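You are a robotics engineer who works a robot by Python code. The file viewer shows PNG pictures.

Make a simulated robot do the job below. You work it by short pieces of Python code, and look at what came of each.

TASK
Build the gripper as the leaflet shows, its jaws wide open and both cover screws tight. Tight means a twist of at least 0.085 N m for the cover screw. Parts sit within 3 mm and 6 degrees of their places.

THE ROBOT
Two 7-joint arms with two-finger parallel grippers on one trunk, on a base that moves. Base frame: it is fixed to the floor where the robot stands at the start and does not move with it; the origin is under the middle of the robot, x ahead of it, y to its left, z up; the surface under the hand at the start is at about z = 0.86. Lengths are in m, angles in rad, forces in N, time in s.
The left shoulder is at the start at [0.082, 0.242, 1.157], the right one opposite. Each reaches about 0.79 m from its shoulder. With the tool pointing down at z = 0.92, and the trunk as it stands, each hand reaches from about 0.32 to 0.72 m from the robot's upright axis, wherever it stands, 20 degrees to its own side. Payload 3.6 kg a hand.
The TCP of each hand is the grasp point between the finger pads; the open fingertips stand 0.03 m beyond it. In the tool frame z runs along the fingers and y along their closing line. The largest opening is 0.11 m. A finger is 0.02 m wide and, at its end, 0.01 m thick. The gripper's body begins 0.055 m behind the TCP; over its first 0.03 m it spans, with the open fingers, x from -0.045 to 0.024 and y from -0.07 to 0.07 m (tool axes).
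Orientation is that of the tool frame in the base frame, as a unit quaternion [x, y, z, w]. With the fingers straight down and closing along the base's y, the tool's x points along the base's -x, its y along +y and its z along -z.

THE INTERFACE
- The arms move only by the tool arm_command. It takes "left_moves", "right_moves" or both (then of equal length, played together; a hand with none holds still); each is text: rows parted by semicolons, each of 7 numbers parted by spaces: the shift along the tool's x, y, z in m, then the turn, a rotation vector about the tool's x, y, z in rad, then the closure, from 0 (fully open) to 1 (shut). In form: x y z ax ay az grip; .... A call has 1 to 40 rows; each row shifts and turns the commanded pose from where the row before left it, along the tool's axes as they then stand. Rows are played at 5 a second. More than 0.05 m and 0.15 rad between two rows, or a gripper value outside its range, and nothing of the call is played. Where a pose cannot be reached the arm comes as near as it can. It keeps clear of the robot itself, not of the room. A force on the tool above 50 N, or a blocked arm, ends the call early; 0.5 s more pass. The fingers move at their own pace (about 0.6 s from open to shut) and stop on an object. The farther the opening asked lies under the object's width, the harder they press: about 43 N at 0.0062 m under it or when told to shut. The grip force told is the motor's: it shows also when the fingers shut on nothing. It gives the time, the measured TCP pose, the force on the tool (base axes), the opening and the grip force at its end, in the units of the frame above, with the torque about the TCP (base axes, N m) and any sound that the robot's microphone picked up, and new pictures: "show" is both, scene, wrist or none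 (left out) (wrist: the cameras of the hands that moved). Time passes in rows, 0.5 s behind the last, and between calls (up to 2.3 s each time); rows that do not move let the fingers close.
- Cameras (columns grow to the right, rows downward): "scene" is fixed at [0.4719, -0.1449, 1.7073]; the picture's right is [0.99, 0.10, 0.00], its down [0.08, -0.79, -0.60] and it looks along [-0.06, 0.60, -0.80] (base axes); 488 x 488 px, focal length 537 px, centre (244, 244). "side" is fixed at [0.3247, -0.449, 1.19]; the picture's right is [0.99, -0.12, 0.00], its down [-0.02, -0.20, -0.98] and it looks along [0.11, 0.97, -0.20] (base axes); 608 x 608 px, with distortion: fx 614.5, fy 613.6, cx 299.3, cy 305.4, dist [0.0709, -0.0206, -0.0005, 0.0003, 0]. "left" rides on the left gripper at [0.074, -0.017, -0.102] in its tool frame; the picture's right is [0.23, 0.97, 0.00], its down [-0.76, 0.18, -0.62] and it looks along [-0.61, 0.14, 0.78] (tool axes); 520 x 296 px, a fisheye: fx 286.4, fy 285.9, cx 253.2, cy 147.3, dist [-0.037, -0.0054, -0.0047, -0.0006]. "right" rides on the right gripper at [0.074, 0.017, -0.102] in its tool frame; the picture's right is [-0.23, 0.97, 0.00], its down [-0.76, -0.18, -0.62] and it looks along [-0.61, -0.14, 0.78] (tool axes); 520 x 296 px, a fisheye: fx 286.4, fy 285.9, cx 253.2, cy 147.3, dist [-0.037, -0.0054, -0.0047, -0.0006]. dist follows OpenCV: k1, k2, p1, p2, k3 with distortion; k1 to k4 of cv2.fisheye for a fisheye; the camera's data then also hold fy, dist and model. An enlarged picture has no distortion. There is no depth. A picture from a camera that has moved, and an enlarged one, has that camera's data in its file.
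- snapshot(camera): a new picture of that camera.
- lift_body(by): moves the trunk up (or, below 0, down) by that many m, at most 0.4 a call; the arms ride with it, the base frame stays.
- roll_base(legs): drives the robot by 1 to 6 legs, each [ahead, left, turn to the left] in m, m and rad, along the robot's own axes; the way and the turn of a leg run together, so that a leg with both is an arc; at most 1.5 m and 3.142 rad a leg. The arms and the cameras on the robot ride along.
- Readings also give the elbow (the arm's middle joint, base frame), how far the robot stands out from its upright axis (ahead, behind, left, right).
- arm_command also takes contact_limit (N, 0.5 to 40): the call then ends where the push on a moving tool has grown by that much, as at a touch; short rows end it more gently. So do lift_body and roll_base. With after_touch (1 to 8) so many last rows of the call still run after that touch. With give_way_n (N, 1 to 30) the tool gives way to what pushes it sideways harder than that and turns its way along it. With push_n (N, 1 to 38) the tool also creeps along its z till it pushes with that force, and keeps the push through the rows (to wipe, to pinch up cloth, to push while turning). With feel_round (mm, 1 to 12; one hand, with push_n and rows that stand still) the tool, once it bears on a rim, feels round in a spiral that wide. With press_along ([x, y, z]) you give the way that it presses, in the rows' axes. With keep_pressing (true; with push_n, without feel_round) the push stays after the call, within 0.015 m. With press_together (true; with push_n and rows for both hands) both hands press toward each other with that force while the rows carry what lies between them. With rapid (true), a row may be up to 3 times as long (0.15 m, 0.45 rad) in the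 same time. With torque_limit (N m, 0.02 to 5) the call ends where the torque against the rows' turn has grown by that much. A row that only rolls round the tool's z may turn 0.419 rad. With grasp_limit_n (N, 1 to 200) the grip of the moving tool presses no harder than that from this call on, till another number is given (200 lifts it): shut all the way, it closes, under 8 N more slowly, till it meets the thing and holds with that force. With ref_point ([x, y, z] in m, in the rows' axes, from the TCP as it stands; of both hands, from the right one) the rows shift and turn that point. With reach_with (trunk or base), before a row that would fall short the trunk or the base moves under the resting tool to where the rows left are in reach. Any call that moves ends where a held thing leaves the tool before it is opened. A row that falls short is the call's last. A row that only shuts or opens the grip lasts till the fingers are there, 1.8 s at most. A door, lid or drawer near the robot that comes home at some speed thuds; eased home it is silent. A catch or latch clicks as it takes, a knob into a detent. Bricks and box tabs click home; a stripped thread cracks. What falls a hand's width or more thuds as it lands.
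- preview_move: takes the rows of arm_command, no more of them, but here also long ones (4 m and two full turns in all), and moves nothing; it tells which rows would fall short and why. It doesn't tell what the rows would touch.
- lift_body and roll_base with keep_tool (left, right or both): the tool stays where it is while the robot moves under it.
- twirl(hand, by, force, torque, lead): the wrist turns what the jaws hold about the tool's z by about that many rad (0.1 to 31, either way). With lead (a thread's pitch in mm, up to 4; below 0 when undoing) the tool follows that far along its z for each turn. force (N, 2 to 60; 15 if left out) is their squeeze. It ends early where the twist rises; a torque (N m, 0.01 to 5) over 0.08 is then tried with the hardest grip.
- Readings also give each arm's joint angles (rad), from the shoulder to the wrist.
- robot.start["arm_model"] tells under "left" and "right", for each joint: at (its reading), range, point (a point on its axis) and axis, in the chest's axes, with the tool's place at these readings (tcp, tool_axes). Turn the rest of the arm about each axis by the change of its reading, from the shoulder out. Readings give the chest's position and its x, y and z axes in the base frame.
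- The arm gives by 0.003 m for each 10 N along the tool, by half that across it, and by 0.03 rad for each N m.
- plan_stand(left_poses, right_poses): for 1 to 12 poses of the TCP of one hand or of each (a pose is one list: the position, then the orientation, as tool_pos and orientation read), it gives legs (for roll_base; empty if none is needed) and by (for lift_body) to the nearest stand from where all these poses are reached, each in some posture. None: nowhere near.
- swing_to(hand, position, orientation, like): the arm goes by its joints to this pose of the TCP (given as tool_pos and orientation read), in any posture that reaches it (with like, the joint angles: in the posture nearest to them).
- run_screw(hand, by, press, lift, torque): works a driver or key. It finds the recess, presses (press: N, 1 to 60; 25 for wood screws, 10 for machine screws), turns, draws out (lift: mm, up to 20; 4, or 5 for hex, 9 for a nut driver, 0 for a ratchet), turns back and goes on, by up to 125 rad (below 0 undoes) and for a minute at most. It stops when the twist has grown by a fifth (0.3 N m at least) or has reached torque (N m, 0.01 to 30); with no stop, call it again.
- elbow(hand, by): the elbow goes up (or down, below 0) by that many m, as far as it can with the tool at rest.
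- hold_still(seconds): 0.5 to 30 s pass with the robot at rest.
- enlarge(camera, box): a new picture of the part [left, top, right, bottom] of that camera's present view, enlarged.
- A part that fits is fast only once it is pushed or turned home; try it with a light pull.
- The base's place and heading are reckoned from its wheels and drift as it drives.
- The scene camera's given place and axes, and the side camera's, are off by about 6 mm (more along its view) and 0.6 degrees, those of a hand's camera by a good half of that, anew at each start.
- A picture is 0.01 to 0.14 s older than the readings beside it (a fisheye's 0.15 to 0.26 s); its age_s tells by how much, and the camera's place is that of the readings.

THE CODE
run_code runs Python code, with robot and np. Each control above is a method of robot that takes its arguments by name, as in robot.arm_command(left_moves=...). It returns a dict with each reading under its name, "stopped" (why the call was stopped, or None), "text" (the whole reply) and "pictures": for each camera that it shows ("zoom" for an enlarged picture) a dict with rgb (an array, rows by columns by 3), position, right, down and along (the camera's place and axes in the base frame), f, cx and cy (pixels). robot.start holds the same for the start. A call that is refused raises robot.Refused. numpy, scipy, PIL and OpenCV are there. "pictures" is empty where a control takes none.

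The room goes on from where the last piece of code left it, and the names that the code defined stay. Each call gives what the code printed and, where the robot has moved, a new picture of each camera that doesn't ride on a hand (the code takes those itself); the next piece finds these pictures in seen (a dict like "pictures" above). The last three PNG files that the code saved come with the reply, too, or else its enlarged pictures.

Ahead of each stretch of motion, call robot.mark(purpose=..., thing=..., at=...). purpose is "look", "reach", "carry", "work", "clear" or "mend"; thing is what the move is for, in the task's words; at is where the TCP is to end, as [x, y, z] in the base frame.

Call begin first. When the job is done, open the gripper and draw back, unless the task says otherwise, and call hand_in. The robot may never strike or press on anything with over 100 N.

Request:
begin()

```text
The code runs in /workdir/runs/start0.
time_s: 0.0
left_tool_pos: [0.3075, 0.4542, 1.1576]
left_orientation: [0.0, 1.0, 0.0, 0.0]
left_contact_force: [0.1, -0.9, -0.1]
left_torque: [-0.02, 0.01, -0.01]
left_finger_gap: 0.1103
left_gripper_force: 0.1
left_joint angles: [0.56, 2.443, -0.351, 2.044, 2.861, -1.649, 0.555]
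left_elbow: [0.0204, 0.4486, 1.3777]
right_tool_pos: [0.4359, 0.0415, 1.2316]
right_orientation: [0.0, 1.0, -0.001, 0.0]
right_contact_force: [1.3, -0.1, 0.3]
right_torque: [-0.01, -0.02, 0.0]
right_finger_gap: 0.11
right_gripper_force: 0.1
right_joint angles: [2.457, 0.014, -1.674, 1.229, -1.607, 2.142, -2.649]
right_elbow: [0.3195, -0.2151, 1.3603]
trunk travel left (down, up): [-0.273, 0.49]
robot x, y, heading: [-0.0012, -0.0046, -0.004]
stands out: [0.49, 0.284, 0.525, 0.297]
chest position: [0.0629, 0.0002, 1.1606]
chest axes: [[0.9849, 0.0, -0.173], [0.0, 1.0, -0.0002], [0.173, 0.0002, 0.9849]]
at 0 s; pictures: scene, side
```

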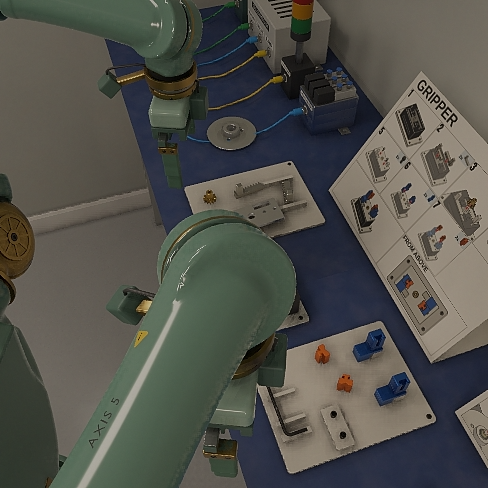

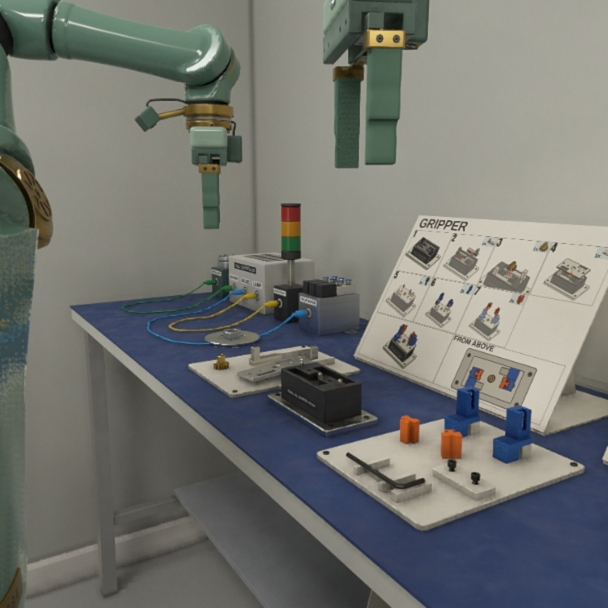

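```python
from PIL import Image
def save(p,name):
    Image.fromarray(p['rgb'] if isinstance(p,dict) else p).save(name)
r=robot.enlarge(camera='side',box=[350,200,608,440]); print(r['pictures'].keys(), r['pictures']['zoom']['rgb'].shape, r['text'])
save(r['pictures']['zoom'],'a.png')
r=robot.enlarge(camera='scene',box=[320,60,488,370]); save(r['pictures']['zoom'],'b.png')
print(robot.start.keys())
print({k:v for k,v in robot.start['pictures']['scene'].items() if k!='rgb'})
print({k:v for k,v in robot.start['pictures']['side'].items() if k!='rgb'})
print(robot.start['arm_model'])
```

```text
dict_keys(['zoom']) (608, 608, 3) 2.40 times; it has an f, cx and cy of its own
dict_keys(['stopped', 'text', 'time_s', 'left_tool_pos', 'left_orientation', 'left_contact_force', 'left_torque', 'left_finger_gap', 'left_gripper_force', 'left_joint angles', 'left_elbow', 'right_tool_pos', 'right_orientation', 'right_contact_force', 'right_torque', 'right_finger_gap', 'right_gripper_force', 'right_joint angles', 'right_elbow', 'trunk travel left (down, up)', 'robot x, y, heading', 'stands out', 'chest position', 'chest axes', 'pictures', 'arm_model'])
{'position': array([ 0.4719, -0.1449,  1.7073]), 'right': array([0.9946, 0.1038, 0.    ]), 'down': array([ 0.0829, -0.7945, -0.6016]), 'along': array([-0.0625,  0.5983, -0.7988]), 'f': 537.0, 'cx': 244.0, 'cy': 244.0, 'age_s': 0.08}
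{'position': array([ 0.3247, -0.449 ,  1.19  ]), 'right': array([ 0.9932, -0.1163,  0.    ]), 'down': array([-0.0231, -0.1972, -0.9801]), 'along': array([ 0.114 ,  0.9734, -0.1985]), 'f': 614.5, 'cx': 299.3, 'cy': 305.4, 'fy': 613.6, 'dist': array([ 0.0709, -0.0206, -0.0005,  0.0003,  0.    ]), 'model': 'radial', 'age_s': 0.119}
{'left': {'at': [0.55973, 2.44329, -0.35116, 2.04396, 2.8599, -1.64969, 0.55571], 'range': [[-1.15192, 2.96706], [-0.40143, 2.56563], [-2.56563, 2.56563], [0.03491, 2.51327], [-2.86234, 2.86234], [-2.86234, 2.86234], [-3.00197, 3.00197]], 'point': [[0.0194, 0.1734, 0.0002], [0.0194, 0.2415, 0.0002], [-0.0186, 0.3016, 0.061], [-0.0809, 0.4497, 0.2118], [0.0127, 0.4645, 0.2311], [0.2081, 0.4531, 0.2275], [0.2176, 0.4531, 0.1733]], 'axis': [[0.0, -1.0, -0.0002], [0.8472, -0.0001, 0.5313], [0.407, -0.6427, -0.649], [0.0292, 0.7193, -0.694], [-0.9981, 0.0584, 0.0185], [-0.5365, -0.7357, 0.4134], [-0.1731, -0.0002, 0.9849]], 'slides': [False, False, False, False, False, False, False], 'tcp': [0.241, 0.4531, 0.0404], 'tool_axes': [[-0.9849, -0.0001, -0.1731], [-0.0001, 1.0, 0.0002], [0.1731, 0.0002, -0.9849]]}, 'right': {'at': [2.45725, 0.01326, -1.67395, 1.22784, -1.6078, 2.14117, -2.64976], 'range': [[-1.15192, 2.96706], [-0.40143, 2.56563], [-2.56563, 2.56563], [0.03491, 2.51327], [-2.86234, 2.86234], [-2.86234, 2.86234], [-3.00197, 3.00197]], 'point': [[0.0195, -0.1739, 0.0002], [0.0195, -0.242, 0.0001], [0.0786, -0.2432, 0.0727], [0.2192, -0.2171, 0.2404], [0.2629, -0.1414, 0.2815], [0.3207, 0.0412, 0.3224], [0.3302, 0.0412, 0.2682]], 'axis': [[0.0, -1.0, -0.0002], [0.7751, 0.0002, -0.6319], [0.6318, -0.0134, 0.775], [-0.7701, 0.1028, 0.6296], [0.2954, 0.9322, 0.2092], [-0.3168, 0.7633, -0.563], [0.1726, 0.0004, -0.985]], 'slides': [False, False, False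, False, False, False, False], 'tcp': [0.3535, 0.0413, 0.1353], 'tool_axes': [[-0.985, -0.0004, -0.1726], [-0.0005, 1.0, 0.0003], [0.1726, 0.0004, -0.985]]}}
at 0 s; pictures: a.png, b.png
```

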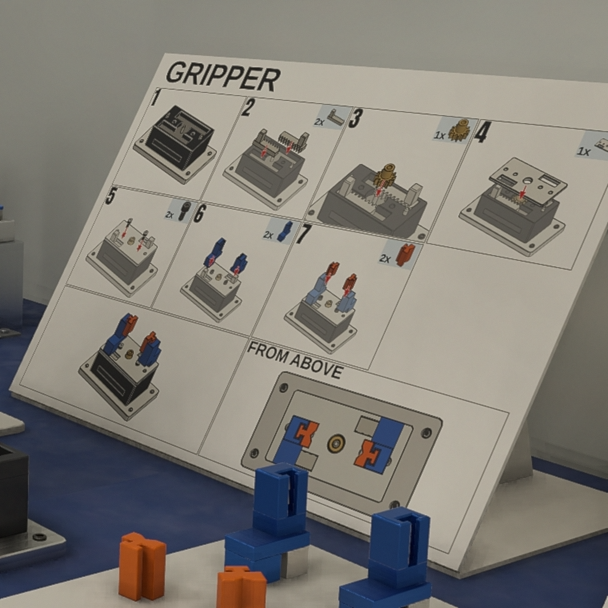

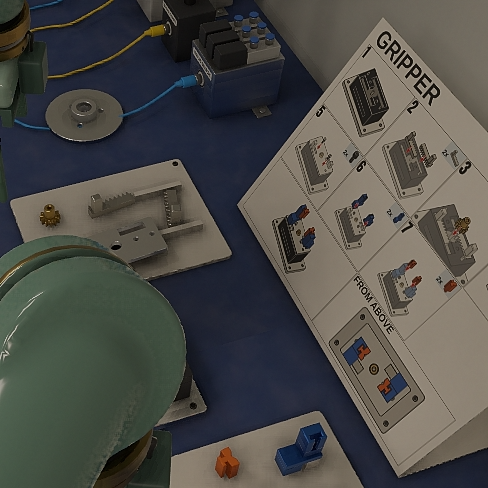

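```python
def zoom(cam,box,name=None):
    r=robot.enlarge(camera=cam,box=box); p=r['pictures']['zoom']
    if name: save(p,name)
    return p
zoom('side',[395,225,505,335],'a.png')
zoom('side',[480,230,590,340],'b.png')
zoom('side',[375,270,505,400],'c.png')
```

```text
at 0 s; pictures: a.png, b.png, c.png
```

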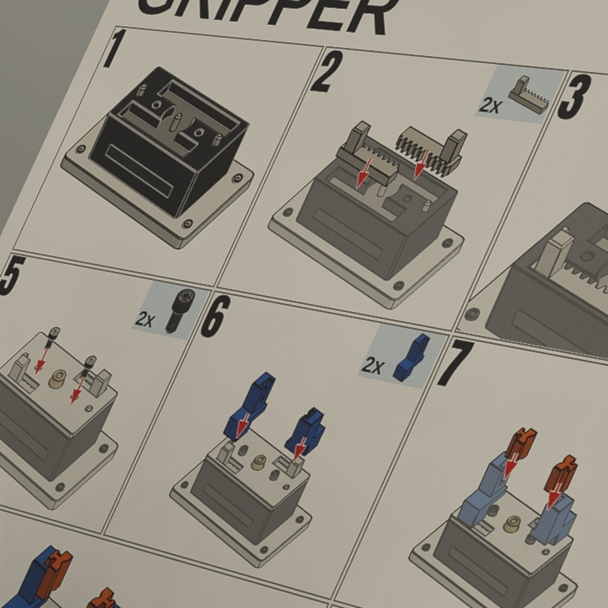

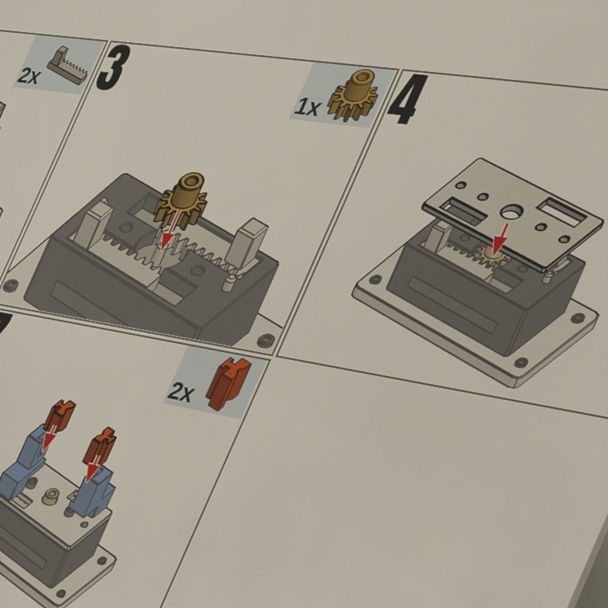

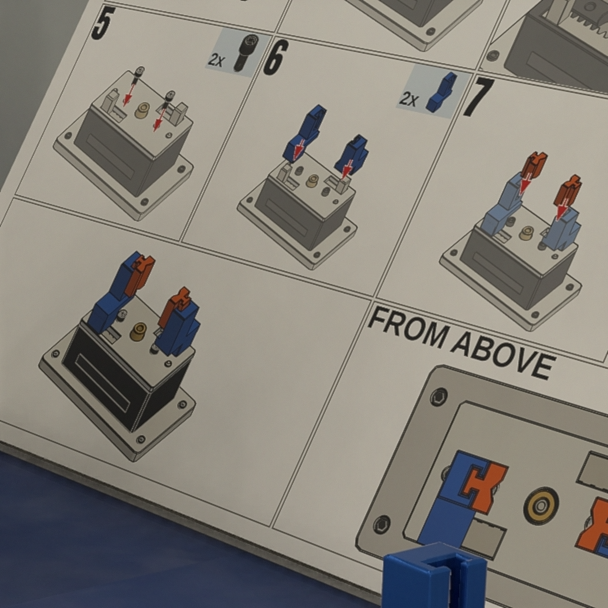

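```python
zoom('side',[445,325,545,425],'a.png')
zoom('side',[180,300,380,440],'b.png')
zoom('side',[320,370,590,540],'c.png')
```

```text
at 0 s; pictures: a.png, b.png, c.png
```

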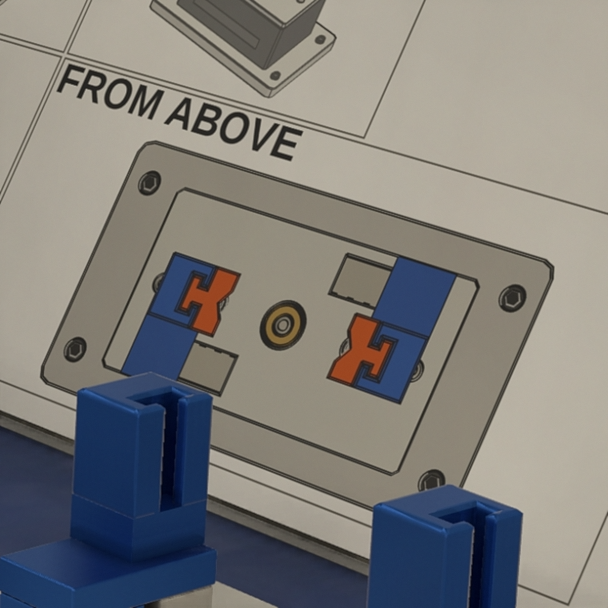

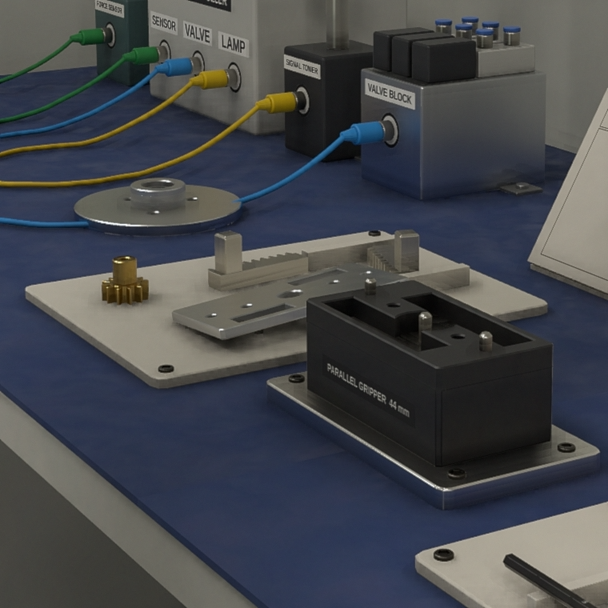

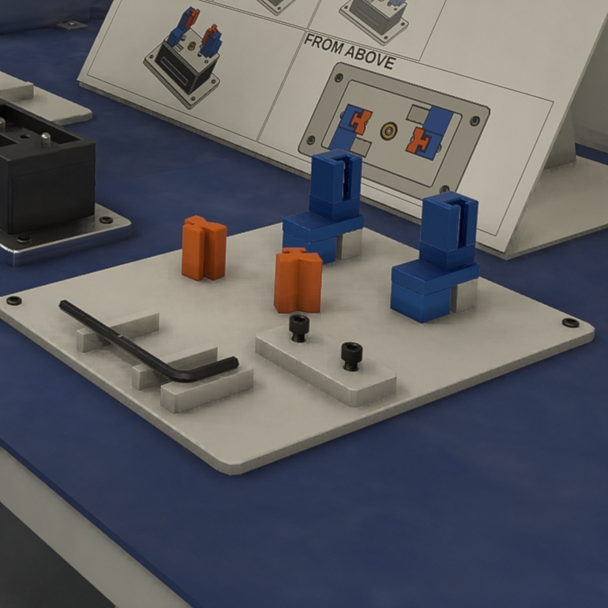

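```python
L0=robot.snapshot(camera='left'); R0=robot.snapshot(camera='right')
print(L0['pictures'].keys(),R0['text'])
def up(rgb,k=2):
    import cv2
    return cv2.resize(rgb,None,fx=k,fy=k,interpolation=cv2.INTER_CUBIC)
save(up(L0['pictures']['left']['rgb']),'a.png'); save(up(R0['pictures']['right']['rgb']),'b.png')
print({k:v for k,v in R0['pictures']['right'].items() if k!='rgb'})
print({k:v for k,v in L0['pictures']['left'].items() if k!='rgb'})
```

```text
dict_keys(['left']) taken
{'position': array([0.3614, 0.0598, 1.3324]), 'right': array([ 2.271e-01,  9.738e-01, -6.000e-04]), 'down': array([ 0.763 , -0.1776,  0.6216]), 'along': array([ 0.6052, -0.1416, -0.7834]), 'f': 286.4, 'cx': 253.2, 'cy': 147.3, 'fy': 285.9, 'dist': array([-0.037 , -0.0054, -0.0047, -0.0006]), 'model': 'fisheye', 'age_s': 0.181}
{'position': array([0.2329, 0.4357, 1.2587]), 'right': array([-2.285e-01,  9.735e-01,  1.000e-04]), 'down': array([0.7614, 0.1787, 0.6232]), 'along': array([ 0.6067,  0.1424, -0.782 ]), 'f': 286.4, 'cx': 253.2, 'cy': 147.3, 'fy': 285.9, 'dist': array([-0.037 , -0.0054, -0.0047, -0.0006]), 'model': 'fisheye', 'age_s': 0.233}
at 0 s; pictures: a.png, b.png
```

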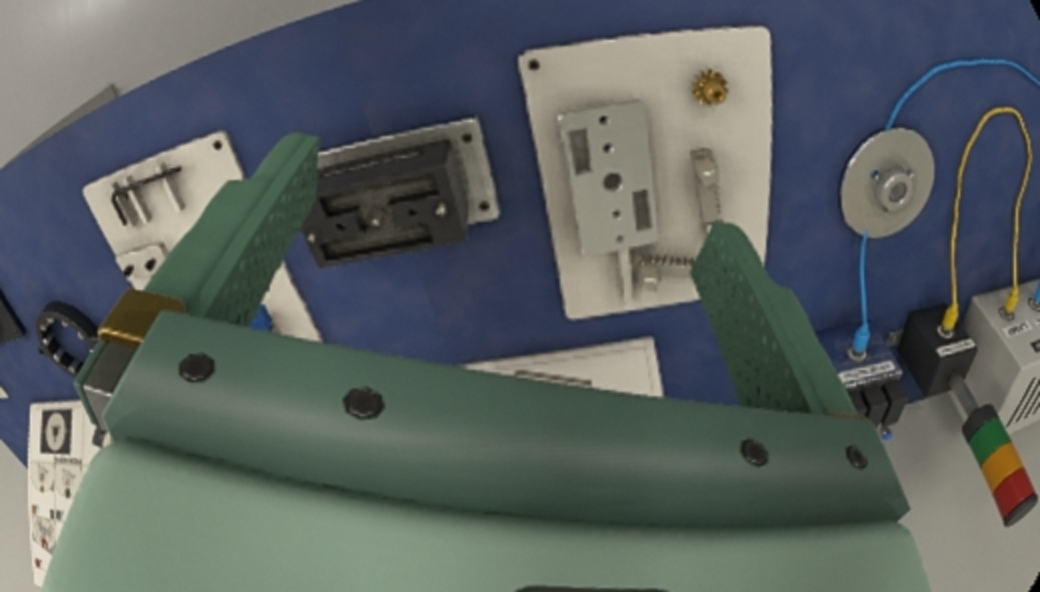

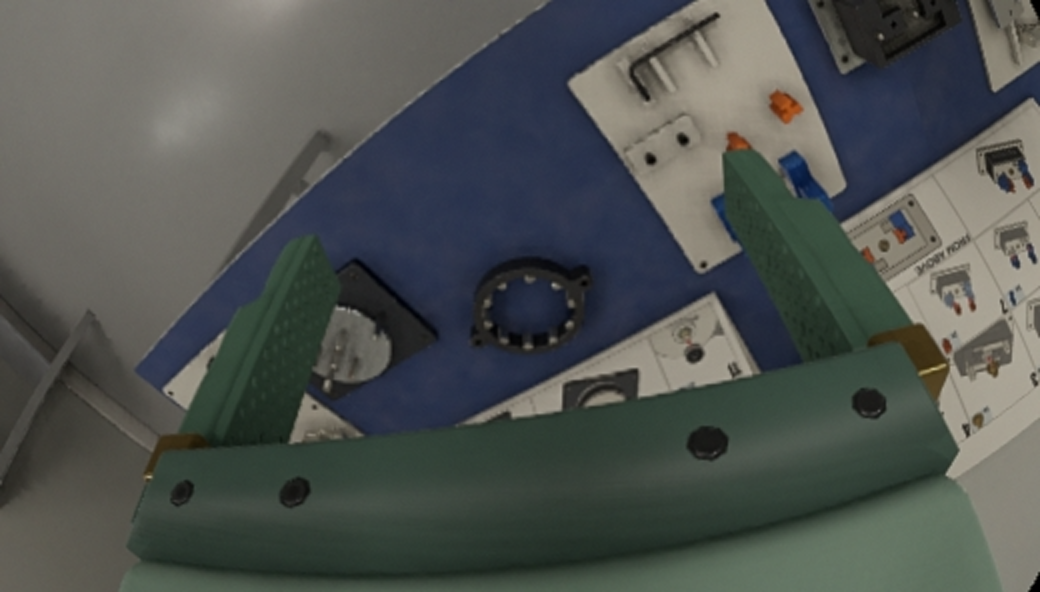

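```python
Z={}
Z['L_h']=zoom('left',[145,40,255,150],'a.png')
Z['L_t']=zoom('left',[250,10,400,160],'b.png')
Z['R_t']=zoom('right',[280,0,430,150],'c.png')
for k in Z: print({a:v for a,v in Z[k].items() if a!='rgb'}, Z[k]['rgb'].shape)
```

```text
{'position': array([0.2329, 0.4357, 1.2587]), 'right': array([-2.285e-01,  9.735e-01,  1.000e-04]), 'down': array([0.7614, 0.1787, 0.6232]), 'along': array([ 0.6067,  0.1424, -0.782 ]), 'f': 1205.7, 'cx': 511.5, 'cy': 507.8, 'age_s': 0.233} (520, 520, 3)
{'position': array([0.2329, 0.4357, 1.2587]), 'right': array([-2.285e-01,  9.735e-01,  1.000e-04]), 'down': array([0.7614, 0.1787, 0.6232]), 'along': array([ 0.6067,  0.1424, -0.782 ]), 'f': 800.6, 'cx': 9.7, 'cy': 478.9, 'age_s': 0.233} (520, 520, 3)
{'position': array([0.3614, 0.0598, 1.3324]), 'right': array([ 2.271e-01,  9.738e-01, -6.000e-04]), 'down': array([ 0.763 , -0.1776,  0.6216]), 'along': array([ 0.6052, -0.1416, -0.7834]), 'f': 699.4, 'cx': -65.9, 'cy': 500.4, 'age_s': 0.181} (520, 520, 3)
at 0 s; pictures: a.png, b.png, c.png
```

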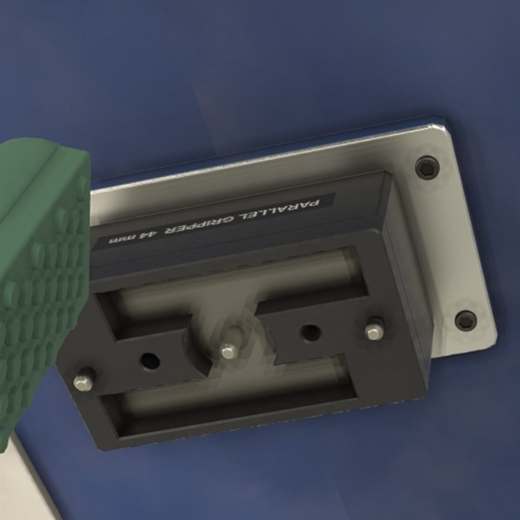

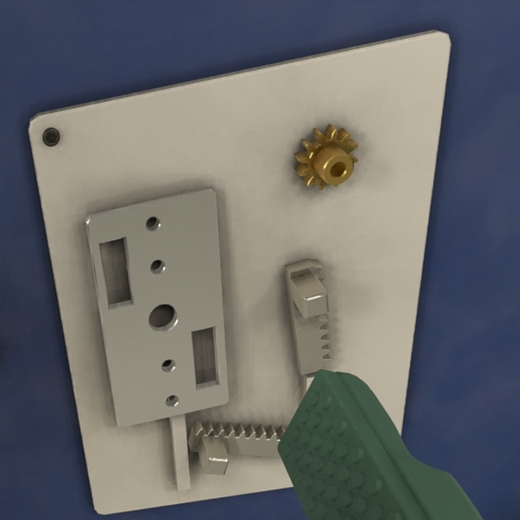

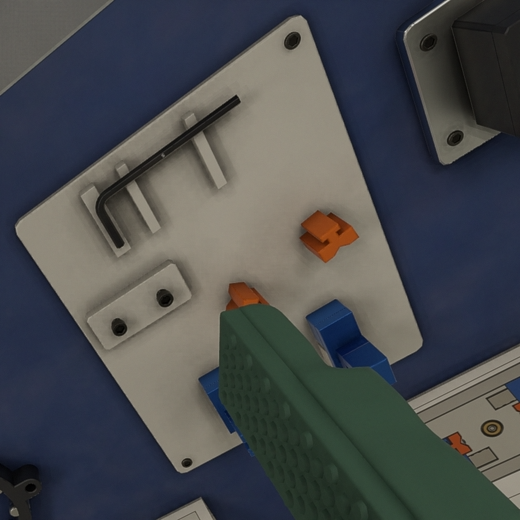

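```python
Z['S_t']=zoom('scene',[225,160,315,250],'a.png')
Z['D_t']=zoom('side',[205,320,345,410],'b.png')
Z['L_t2']=zoom('left',[290,85,365,160],'c.png')
```

```text
at 0 s; pictures: a.png, b.png, c.png
```

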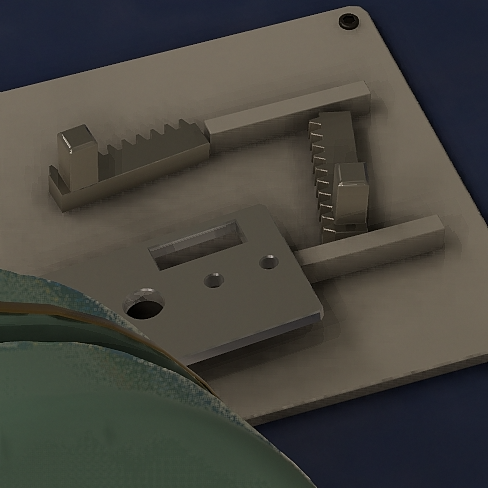

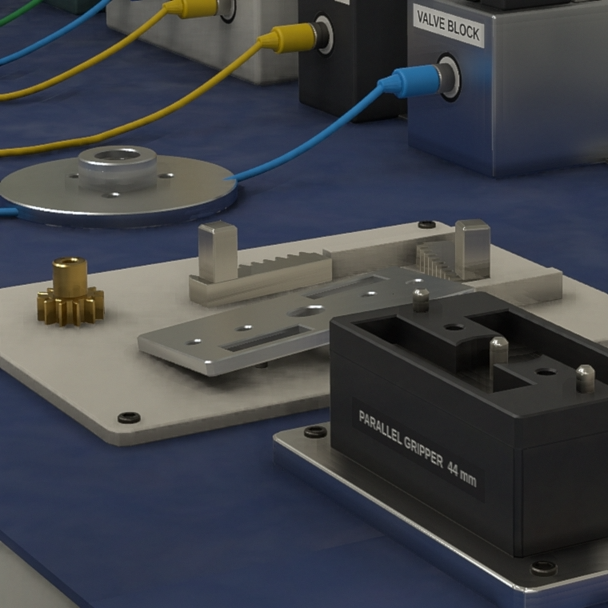

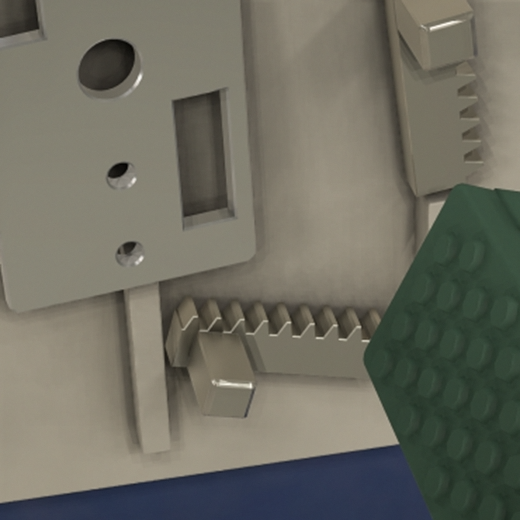

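```python
Z['S_r1']=zoom('scene',[305,320,415,430],'a.png')
Z['S_r2']=zoom('scene',[262,375,362,475],'b.png')
Z['D_r1']=zoom('side',[435,375,540,480],'c.png')
```

```text
at 0 s; pictures: a.png, b.png, c.png
```

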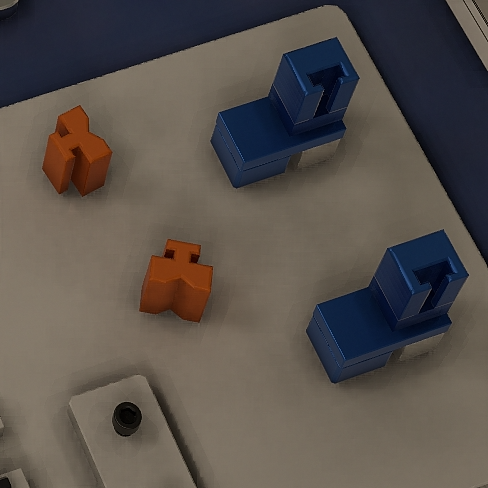

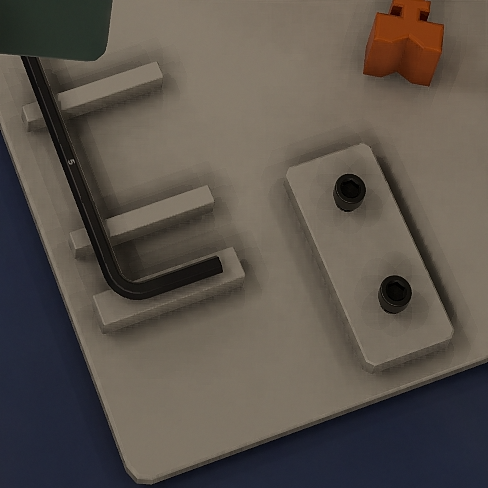

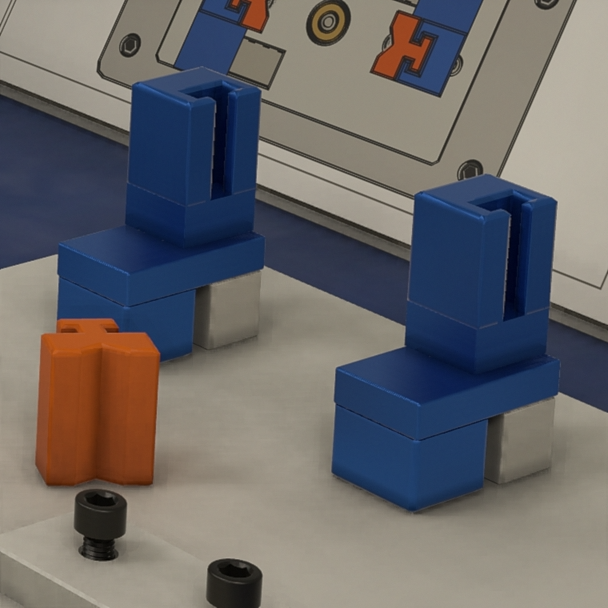

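```python
import cv2, pickle
from scipy.spatial.transform import Rotation as Rot
from scipy.optimize import least_squares
np.set_printoptions(precision=4,suppress=True,linewidth=160)
def camR(p):
    R=np.array([p['right'],p['down'],p['along']],float).T
    u,s,vt=np.linalg.svd(R); return u@vt
def ray_c(p,uv):
    uv=np.atleast_2d(np.array(uv,float))
    K=np.array([[p['f'],0,p['cx']],[0,p.get('fy',p['f']),p['cy']],[0,0,1]])
    if p.get('model')=='fisheye':
        n=cv2.fisheye.undistortPoints(uv[None],K,np.array(p['dist'],float))[0]
    elif p.get('model')=='radial':
        n=cv2.undistortPoints(uv[:,None],K,np.array(p['dist'],float))[:,0]
    else:
        n=(uv-[p['cx'],p['cy']])/p['f']
    d=np.c_[n,np.ones(len(n))]
    return d/np.linalg.norm(d,axis=1,keepdims=True)
def proj_c(p,Xc):
    Xc=np.atleast_2d(Xc); n=Xc[:,:2]/Xc[:,2:3]
    if p.get('model')=='fisheye':
        r=np.linalg.norm(Xc[:,:2],axis=1)+1e-12; th=np.arctan2(r,Xc[:,2]); k=p['dist']
        td=th*(1+k[0]*th**2+k[1]*th**4+k[2]*th**6+k[3]*th**8); n=Xc[:,:2]*(td/r)[:,None]
    elif p.get('model')=='radial':
        k1,k2,p1,p2,k3=p['dist']; x,y=n.T; r2=x*x+y*y; g=1+k1*r2+k2*r2**2+k3*r2**3
        n=np.c_[x*g+2*p1*x*y+p2*(r2+2*x*x), y*g+p1*(r2+2*y*y)+2*p2*x*y]
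    return n*[p['f'],p.get('fy',p['f'])]+[p['cx'],p['cy']]
CORR={c:np.zeros(6) for c in ['scene','side','left','right']}
def pose(p,corr=None):
    R=camR(p); t=np.array(p['position'],float)
    c=(corr or CORR).get(p.get('cam'),np.zeros(6))
    return R@Rot.from_rotvec(c[3:]).as_matrix(), t+R@c[:3]
def proj(p,X,corr=None):
    R,t=pose(p,corr); return proj_c(p,(np.atleast_2d(X)-t)@R)
def rays(p,uv):
    R,t=pose(p); return t, ray_c(p,uv)@R.T
def onz(p,uv,z):
    t,d=rays(p,uv); return (t+d*((z-t[2])/d[:,2])[:,None]).squeeze()
def tri(obs):
    A=np.zeros((3,3));b=np.zeros(3);L=[]
    for p,uv in obs:
        t,d=rays(p,uv); d=d[0]; M=np.eye(3)-np.outer(d,d); A+=M;b+=M@t;L.append((M,t))
    X=np.linalg.solve(A,b); return X,np.array([np.linalg.norm(M@(X-t)) for M,t in L])
def zoom(cam,box,name=None):
    r=robot.enlarge(camera=cam,box=[int(round(b)) for b in box]); p=r['pictures']['zoom']; p['cam']=cam
    if name: save(p,name)
    return p
def snap(cam):
    p=robot.snapshot(camera=cam)['pictures'][cam]; p['cam']=cam; return p
for k in Z: Z[k]['cam']={'L':'left','R':'right','S':'scene','D':'side'}[k[0]]
P0={c:snap(c) for c in CORR}
Z['D_b']=zoom('side',[180,300,380,440]); Z['D_c']=zoom('side',[320,370,590,540])
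for n,o in {
 'axle':[(Z['L_h'],(228,351)),(Z['D_b'],(425,314))],
 'dowelL':[(Z['L_h'],(375,332)),(Z['D_b'],(370,280))],
 'dowelR':[(Z['L_h'],(82,383)),(Z['D_b'],(486,334))],
 'holeL':[(Z['L_h'],(311,332)),(Z['D_b'],(394,304))],
 'holeR':[(Z['L_h'],(150,360)),(Z['D_b'],(458,336))],
 'pl_FL':[(Z['L_h'],(427,167)),(Z['D_b'],(296,378))],
 'pl_FR':[(Z['R_t'],(428,42)),(Z['D_b'],(456,472))],
 'pl_BR':[(Z['R_t'],(455,138)),(Z['D_b'],(566,447))],
 'tL_F':[(Z['L_t'],(51,137)),(Z['D_b'],(166,368))],
 'tL_B':[(Z['S_t'],(348,20)),(Z['D_b'],(374,232))],
 'pinion':[(Z['L_t'],(339,169)),(Z['D_b'],(124,258))],
 'scr1':[(Z['S_r2'],(350,187)),(Z['D_c'],(299,317)),(Z['R_t'],(166,299))],
 'scr2':[(Z['S_r2'],(396,290)),(Z['D_c'],(352,346)),(Z['R_t'],(119,328))],
 'tR_F':[(Z['R_t'],(292,40)),(Z['D_c'],(14,299))],
 'tR_B':[(Z['R_t'],(187,462)),(Z['D_c'],(571,321))],
}.items(): print(n,*tri(o))
```

```text
axle [0.4537 0.3924 0.9181] [0.0007 0.0007]
dowelL [0.4331 0.438  0.922 ] [0.0008 0.0008]
dowelR [0.4745 0.3472 0.9222] [0.0005 0.0005]
holeL [0.4421 0.4178 0.9155] [0.0005 0.0005]
holeR [0.4652 0.3671 0.915 ] [0.0005 0.0005]
pl_FL [0.3969 0.4452 0.87  ] [0.0012 0.0012]
pl_FR [0.4602 0.3174 0.8694] [0.0043 0.0043]
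pl_BR [0.5156 0.343  0.8687] [0.0045 0.0045]
tL_F [0.3325 0.4791 0.866 ] [0.0015 0.0015]
tL_B [0.4756 0.7166 0.8683] [0.0069 0.0069]
pinion [0.3103 0.6065 0.8893] [0.0012 0.0012]
scr1 [0.5745 0.1651 0.8839] [0.008  0.0073 0.0031]
scr2 [0.5888 0.134  0.8832] [0.0078 0.0073 0.0026]
tR_F [0.4431 0.2455 0.8651] [0.0041 0.0041]
tR_B [0.7244 0.1855 0.8666] [0.0037 0.0037]
at 0 s; pictures: 025_zoom.png, 026_zoom.png
```

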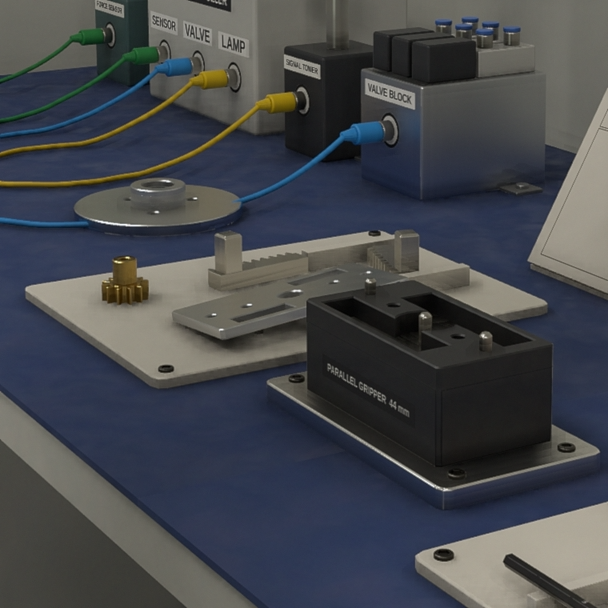

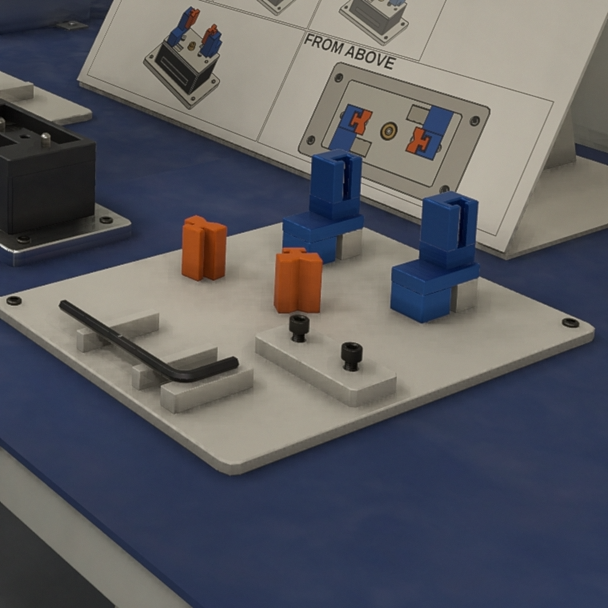

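```python
H0=np.array([0.4538,0.3925]); HA=np.radians(24.5)
def uvax(a=None):
    a=HA if a is None else a
    return np.array([np.sin(a),-np.cos(a),0]),np.array([np.cos(a),np.sin(a),0])
def W(u,v,z):
    U,V=uvax(); return np.array([H0[0],H0[1],0])+np.multiply.outer(u,U)+np.multiply.outer(v,V)+np.multiply.outer(z,np.array([0,0,1.]))
def B(X):
    U,V=uvax(); d=np.array(X)-[H0[0],H0[1],0]; return np.stack([d@U,d@V,d[...,2]],-1)
def ortho(p,u0,u1,v0,v1,z,n=900,grid=0.01,gain=1.0,name=None):
    s=max(u1-u0,v1-v0)/n; nu=int((u1-u0)/s); nv=int((v1-v0)/s)
    uu,vv=np.meshgrid(u0+s*np.arange(nu),v1-s*np.arange(nv))
    X=W(uu.ravel(),vv.ravel(),np.full(uu.size,z)); q=proj(p,X).astype(np.float32)
    im=cv2.remap(p['rgb'],q[:,0].reshape(nv,nu),q[:,1].reshape(nv,nu),cv2.INTER_CUBIC)
    im=(255*(im/255.)**(1/gain)).astype(np.uint8)
    if grid:
        ov=im.copy()
        for g in np.arange(np.ceil(u0/grid),u1/grid):
            x=int(round((g*grid-u0)/s)); cv2.line(ov,(x,0),(x,nv),(0,255,255),1); cv2.putText(im,'%g'%round(g*grid*1000),(x+2,12),0,0.4,(255,255,0),1)
        for g in np.arange(np.ceil(v0/grid),v1/grid):
            y=int(round((v1-g*grid)/s)); cv2.line(ov,(0,y),(nu,y),(0,255,255),1); cv2.putText(im,'%g'%round(g*grid*1000),(2,y-2),0,0.4,(255,255,0),1)
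        im=cv2.addWeighted(im,0.75,ov,0.25,0)
    if name: save(im,name)
    return im
Z['L_h2']=zoom('left',[150,62,240,152])
ortho(Z['L_h2'],-0.07,0.07,-0.045,0.045,0.9152,n=1120,gain=1.6,name='a.png')
ortho(Z['L_t'],-0.28,-0.08,-0.09,0.11,0.877,n=1000,name='b.png')
# leaflet top view
p=zoom('side',[448,335,540,427])
save(p,'c.png'); Z['leaf']=p
```

```text
at 0 s; pictures: a.png, b.png, c.png
```

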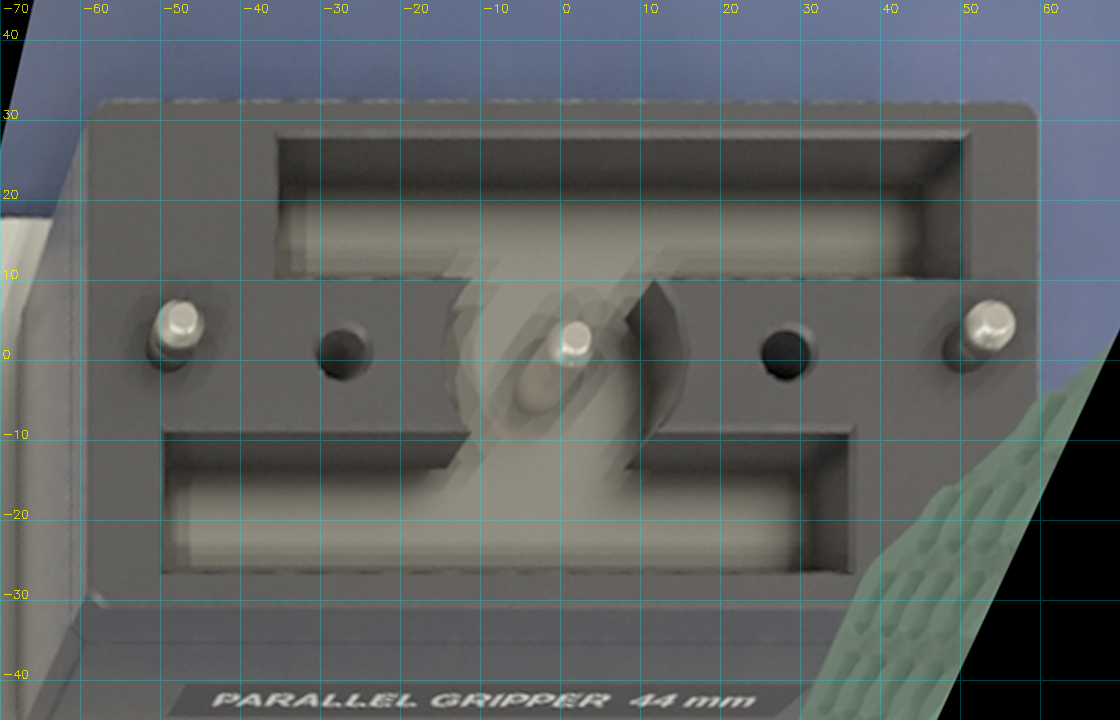

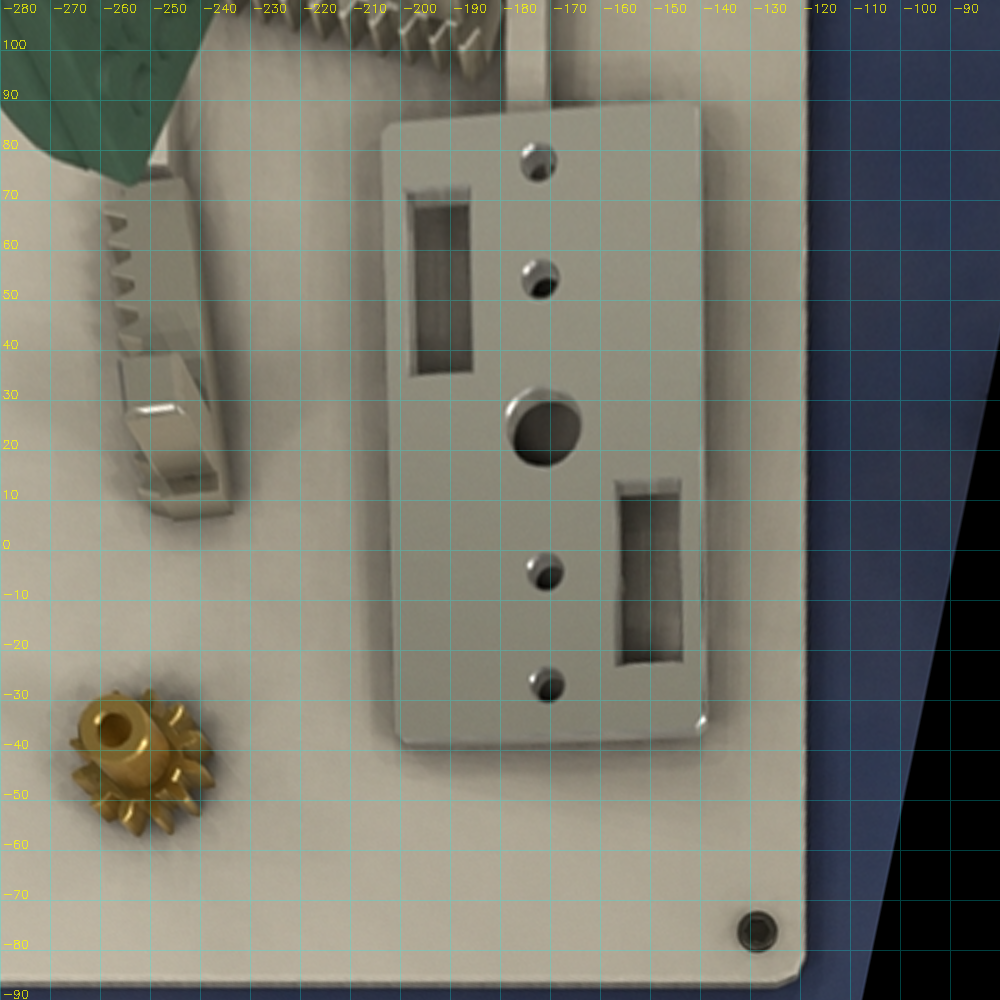

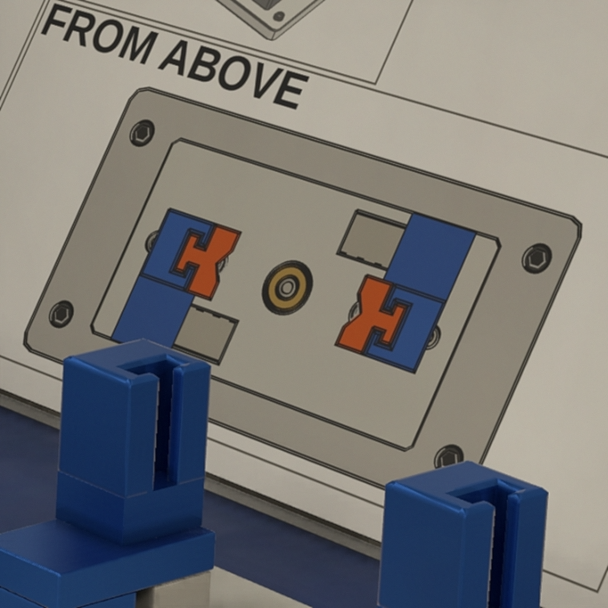

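```python
for n,o in {
 'cov_h1':[(Z['L_t'],(153,224)),(Z['D_t'],(194,341))],
 'cov_h2':[(Z['L_t'],(158,267)),(Z['D_t'],(243,328))],
 'cov_c':[(Z['L_t'],(163.5,318)),(Z['D_t'],(307,311))],
 'cov_h3':[(Z['L_t'],(169,366)),(Z['D_t'],(368,294))],
 'cov_h4':[(Z['L_t'],(173,401)),(Z['D_t'],(413,282))],
 'post1':[(Z['L_t2'],(449,47)),(Z['D_t'],(217,224))],
 'post2':[(Z['L_t2'],(230,400)),(Z['D_t'],(473,222))],
 'pin':[(Z['L_t'],(339,169)),(Z['D_t'],(69,261))],
}.items():
    X,e=tri(o); print(n,X,B(X),e)
src=np.float32([[141,132],[537,258],[449,459],[61,314]])
k=6.5
dst=np.float32([[-71,30],[71,30],[71,-30],[-71,-30]])*[k,-k]+[560,320]
Hh=cv2.getPerspectiveTransform(src,np.float32(dst))
im=cv2.warpPerspective(Z['leaf']['rgb'],Hh,(1120,640),flags=cv2.INTER_CUBIC)
save(im,'a.png')
print([B(onz(Z['L_h'],q,0.869)) for q in [(427,167),(466,321)]])
zoom('side',[280,345,365,430],'b.png')
zoom('side',[500,250,600,330],'c.png')
```

```text
cov_h1 [0.3581 0.5371 0.8753] [-0.1713 -0.0271  0.8753] [0.0012 0.0012]
cov_h2 [0.3776 0.5465 0.877 ] [-0.1717 -0.0055  0.877 ] [0.0014 0.0014]
cov_c [0.4031 0.5583 0.8792] [-0.1719  0.0226  0.8792] [0.0011 0.0011]
cov_h3 [0.4284 0.5702 0.8817] [-0.1722  0.0506  0.8817] [0.001 0.001]
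cov_h4 [0.4478 0.5795 0.8835] [-0.1726  0.072   0.8835] [0.0013 0.0013]
post1 [0.3715 0.6229 0.8983] [-0.2438  0.0206  0.8983] [0.0016 0.0016]
post2 [0.4763 0.6142 0.8978] [-0.1924  0.1124  0.8978] [0.0006 0.0006]
pin [0.3104 0.6067 0.8887] [-0.2544 -0.0417  0.8887] [0.0013 0.0013]
[array([-0.071 , -0.0283,  0.869 ]), array([-0.0709,  0.032 ,  0.869 ])]
at 0 s; pictures: a.png, b.png, c.png
```

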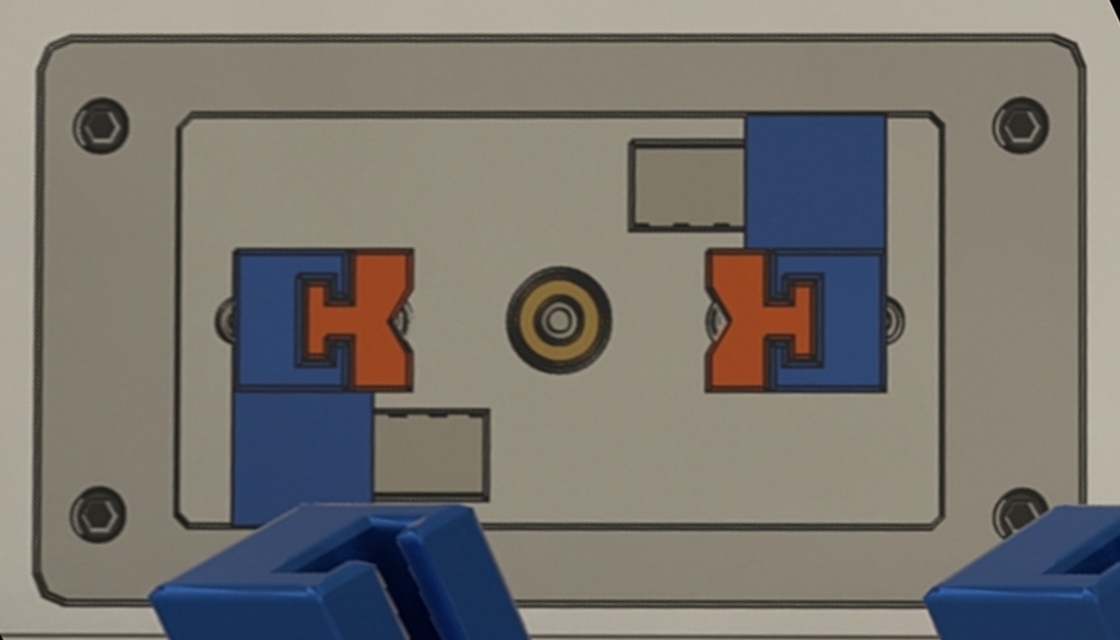

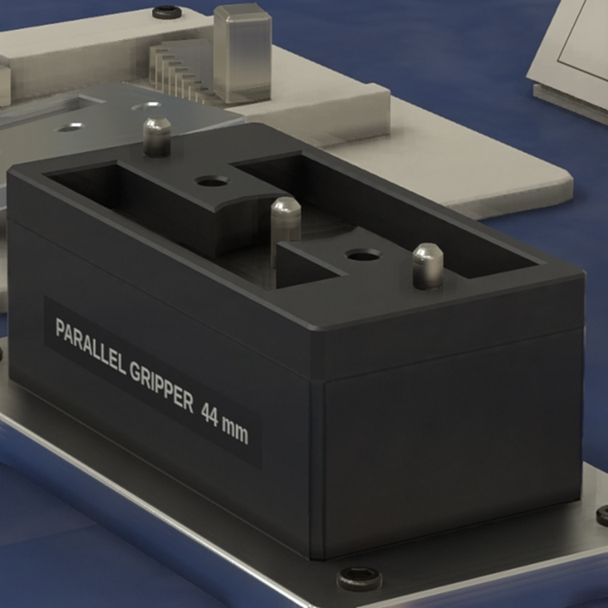

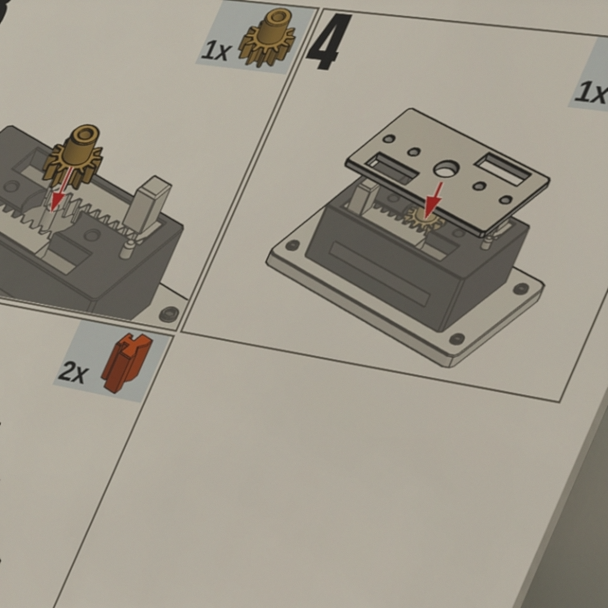

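```python
Z['D_cov']=zoom('side',[228,335,298,405],'a.png')
Z['D_rk']=zoom('side',[240,325,340,400],'b.png')
Z['L_cov']=zoom('left',[272,45,342,115],'c.png')
```

```text
at 0 s; pictures: a.png, b.png, c.png
```

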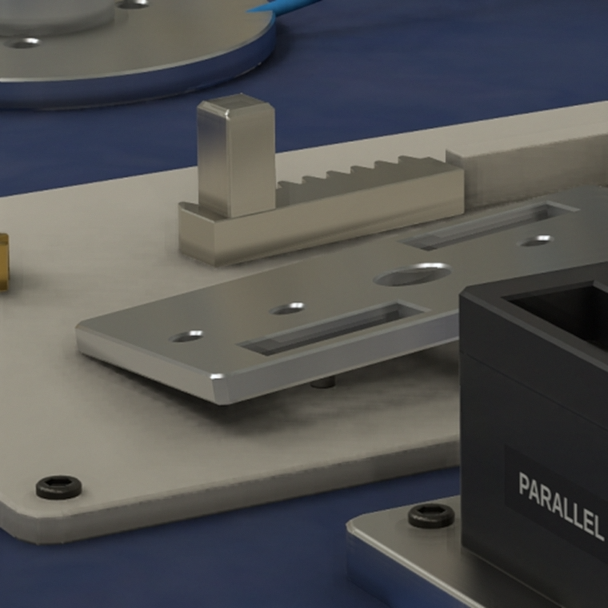

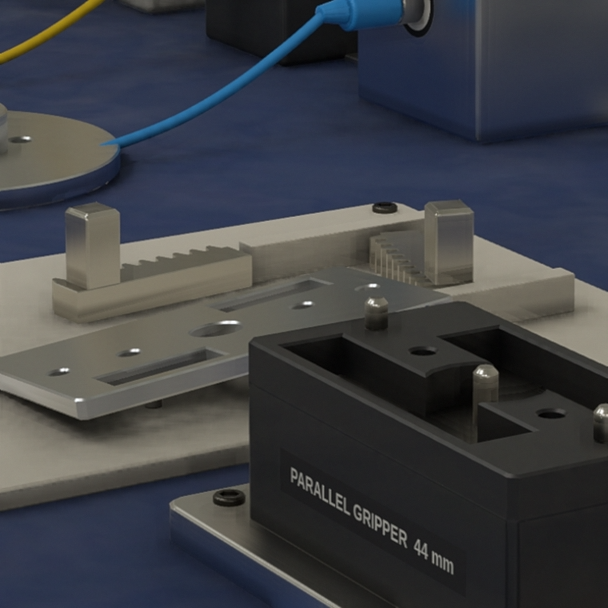

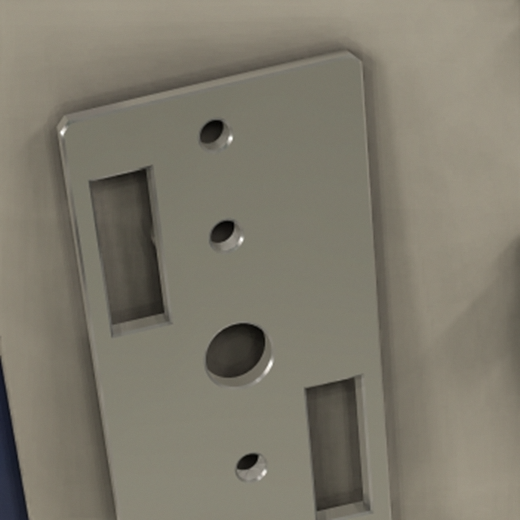

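```python
for z in (0.860,0.862,0.864,0.866): print(z,B(onz(Z['D_cov'],(322,384),z)), 'tray edge top',B(onz(Z['D_cov'],(250,478),z)),'rack corner',B(onz(Z['D_cov'],(216,266),z)))
for n,o in {
 'cov cornerFR top':[(Z['L_cov'],(64,128)),(Z['D_cov'],(216,376))],
 'cov cornerFL top':[(Z['L_cov'],(353,58)),(Z['D_cov'],(79,323))],
 'h1':[(Z['L_cov'],(216,134)),(Z['D_cov'],(187,337))],
 'h2':[(Z['L_cov'],(226,235)),(Z['D_cov'],(287,309))],
 'c':[(Z['L_cov'],(239,354)),(Z['D_cov'],(413,275))],
 'h3':[(Z['L_cov'],(251,467)),(Z['D_cov'],(535,241))],
 'slotA near outer':[(Z['L_cov'],(89,180)),(Z['D_cov'],(268,356))],
 'slotA far outer':[(Z['L_cov'],(111,336)),(Z['D_cov'],(430,311))],
 'slotA near inner':[(Z['L_cov'],(155,165)),(Z['D_cov'],(235,344))],
 'slotB near outer':[(Z['L_cov'],(363,375)),(Z['D_cov'],(399,240))],
 'rail end':[(Z['L_t2'],(143,452)),(Z['D_rk'],(574,272))],
}.items():
    X,e=tri(o); print(n,B(X),e)
ortho(Z['L_t2'],-0.27,-0.14,0.03,0.16,0.874,n=900,name='a.png')
ortho(Z['S_t'],-0.28,-0.12,-0.0,0.16,0.874,n=900,gain=1.6,name='b.png')
zoom('side',[250,355,286,391],'c.png')
```

```text
0.86 [-0.1714  0.0005  0.86  ] tray edge top [-0.1297 -0.0369  0.86  ] rack corner [-0.2521  0.0183  0.86  ]
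0.862 [-0.1661 -0.0024  0.862 ] tray edge top [-0.1246 -0.0395  0.862 ] rack corner [-0.2462  0.0154  0.862 ]
0.864 [-0.1607 -0.0052  0.864 ] tray edge top [-0.1195 -0.0421  0.864 ] rack corner [-0.2404  0.0124  0.864 ]
0.866 [-0.1554 -0.008   0.866 ] tray edge top [-0.1144 -0.0447  0.866 ] rack corner [-0.2345  0.0095  0.866 ]
cov cornerFR top [-0.1406 -0.0363  0.8772] [0.0017 0.0017]
cov cornerFL top [-0.2008 -0.0363  0.8709] [0.0012 0.0012]
h1 [-0.1715 -0.0274  0.8747] [0.0012 0.0012]
h2 [-0.1714 -0.0057  0.8768] [0.0012 0.0012]
c [-0.1716  0.0221  0.8791] [0.001 0.001]
h3 [-0.1718  0.05    0.8818] [0.001 0.001]
slotA near outer [-0.1441 -0.0241  0.878 ] [0.0012 0.0012]
slotA far outer [-0.1442  0.0108  0.8811] [0.0012 0.0012]
slotA near inner [-0.1581 -0.0239  0.8764] [0.0012 0.0012]
slotB near outer [-0.1988  0.0338  0.8774] [0.0009 0.0009]
rail end [-0.1715  0.143   0.8774] [0.0005 0.0005]
at 0 s; pictures: a.png, b.png, c.png
```

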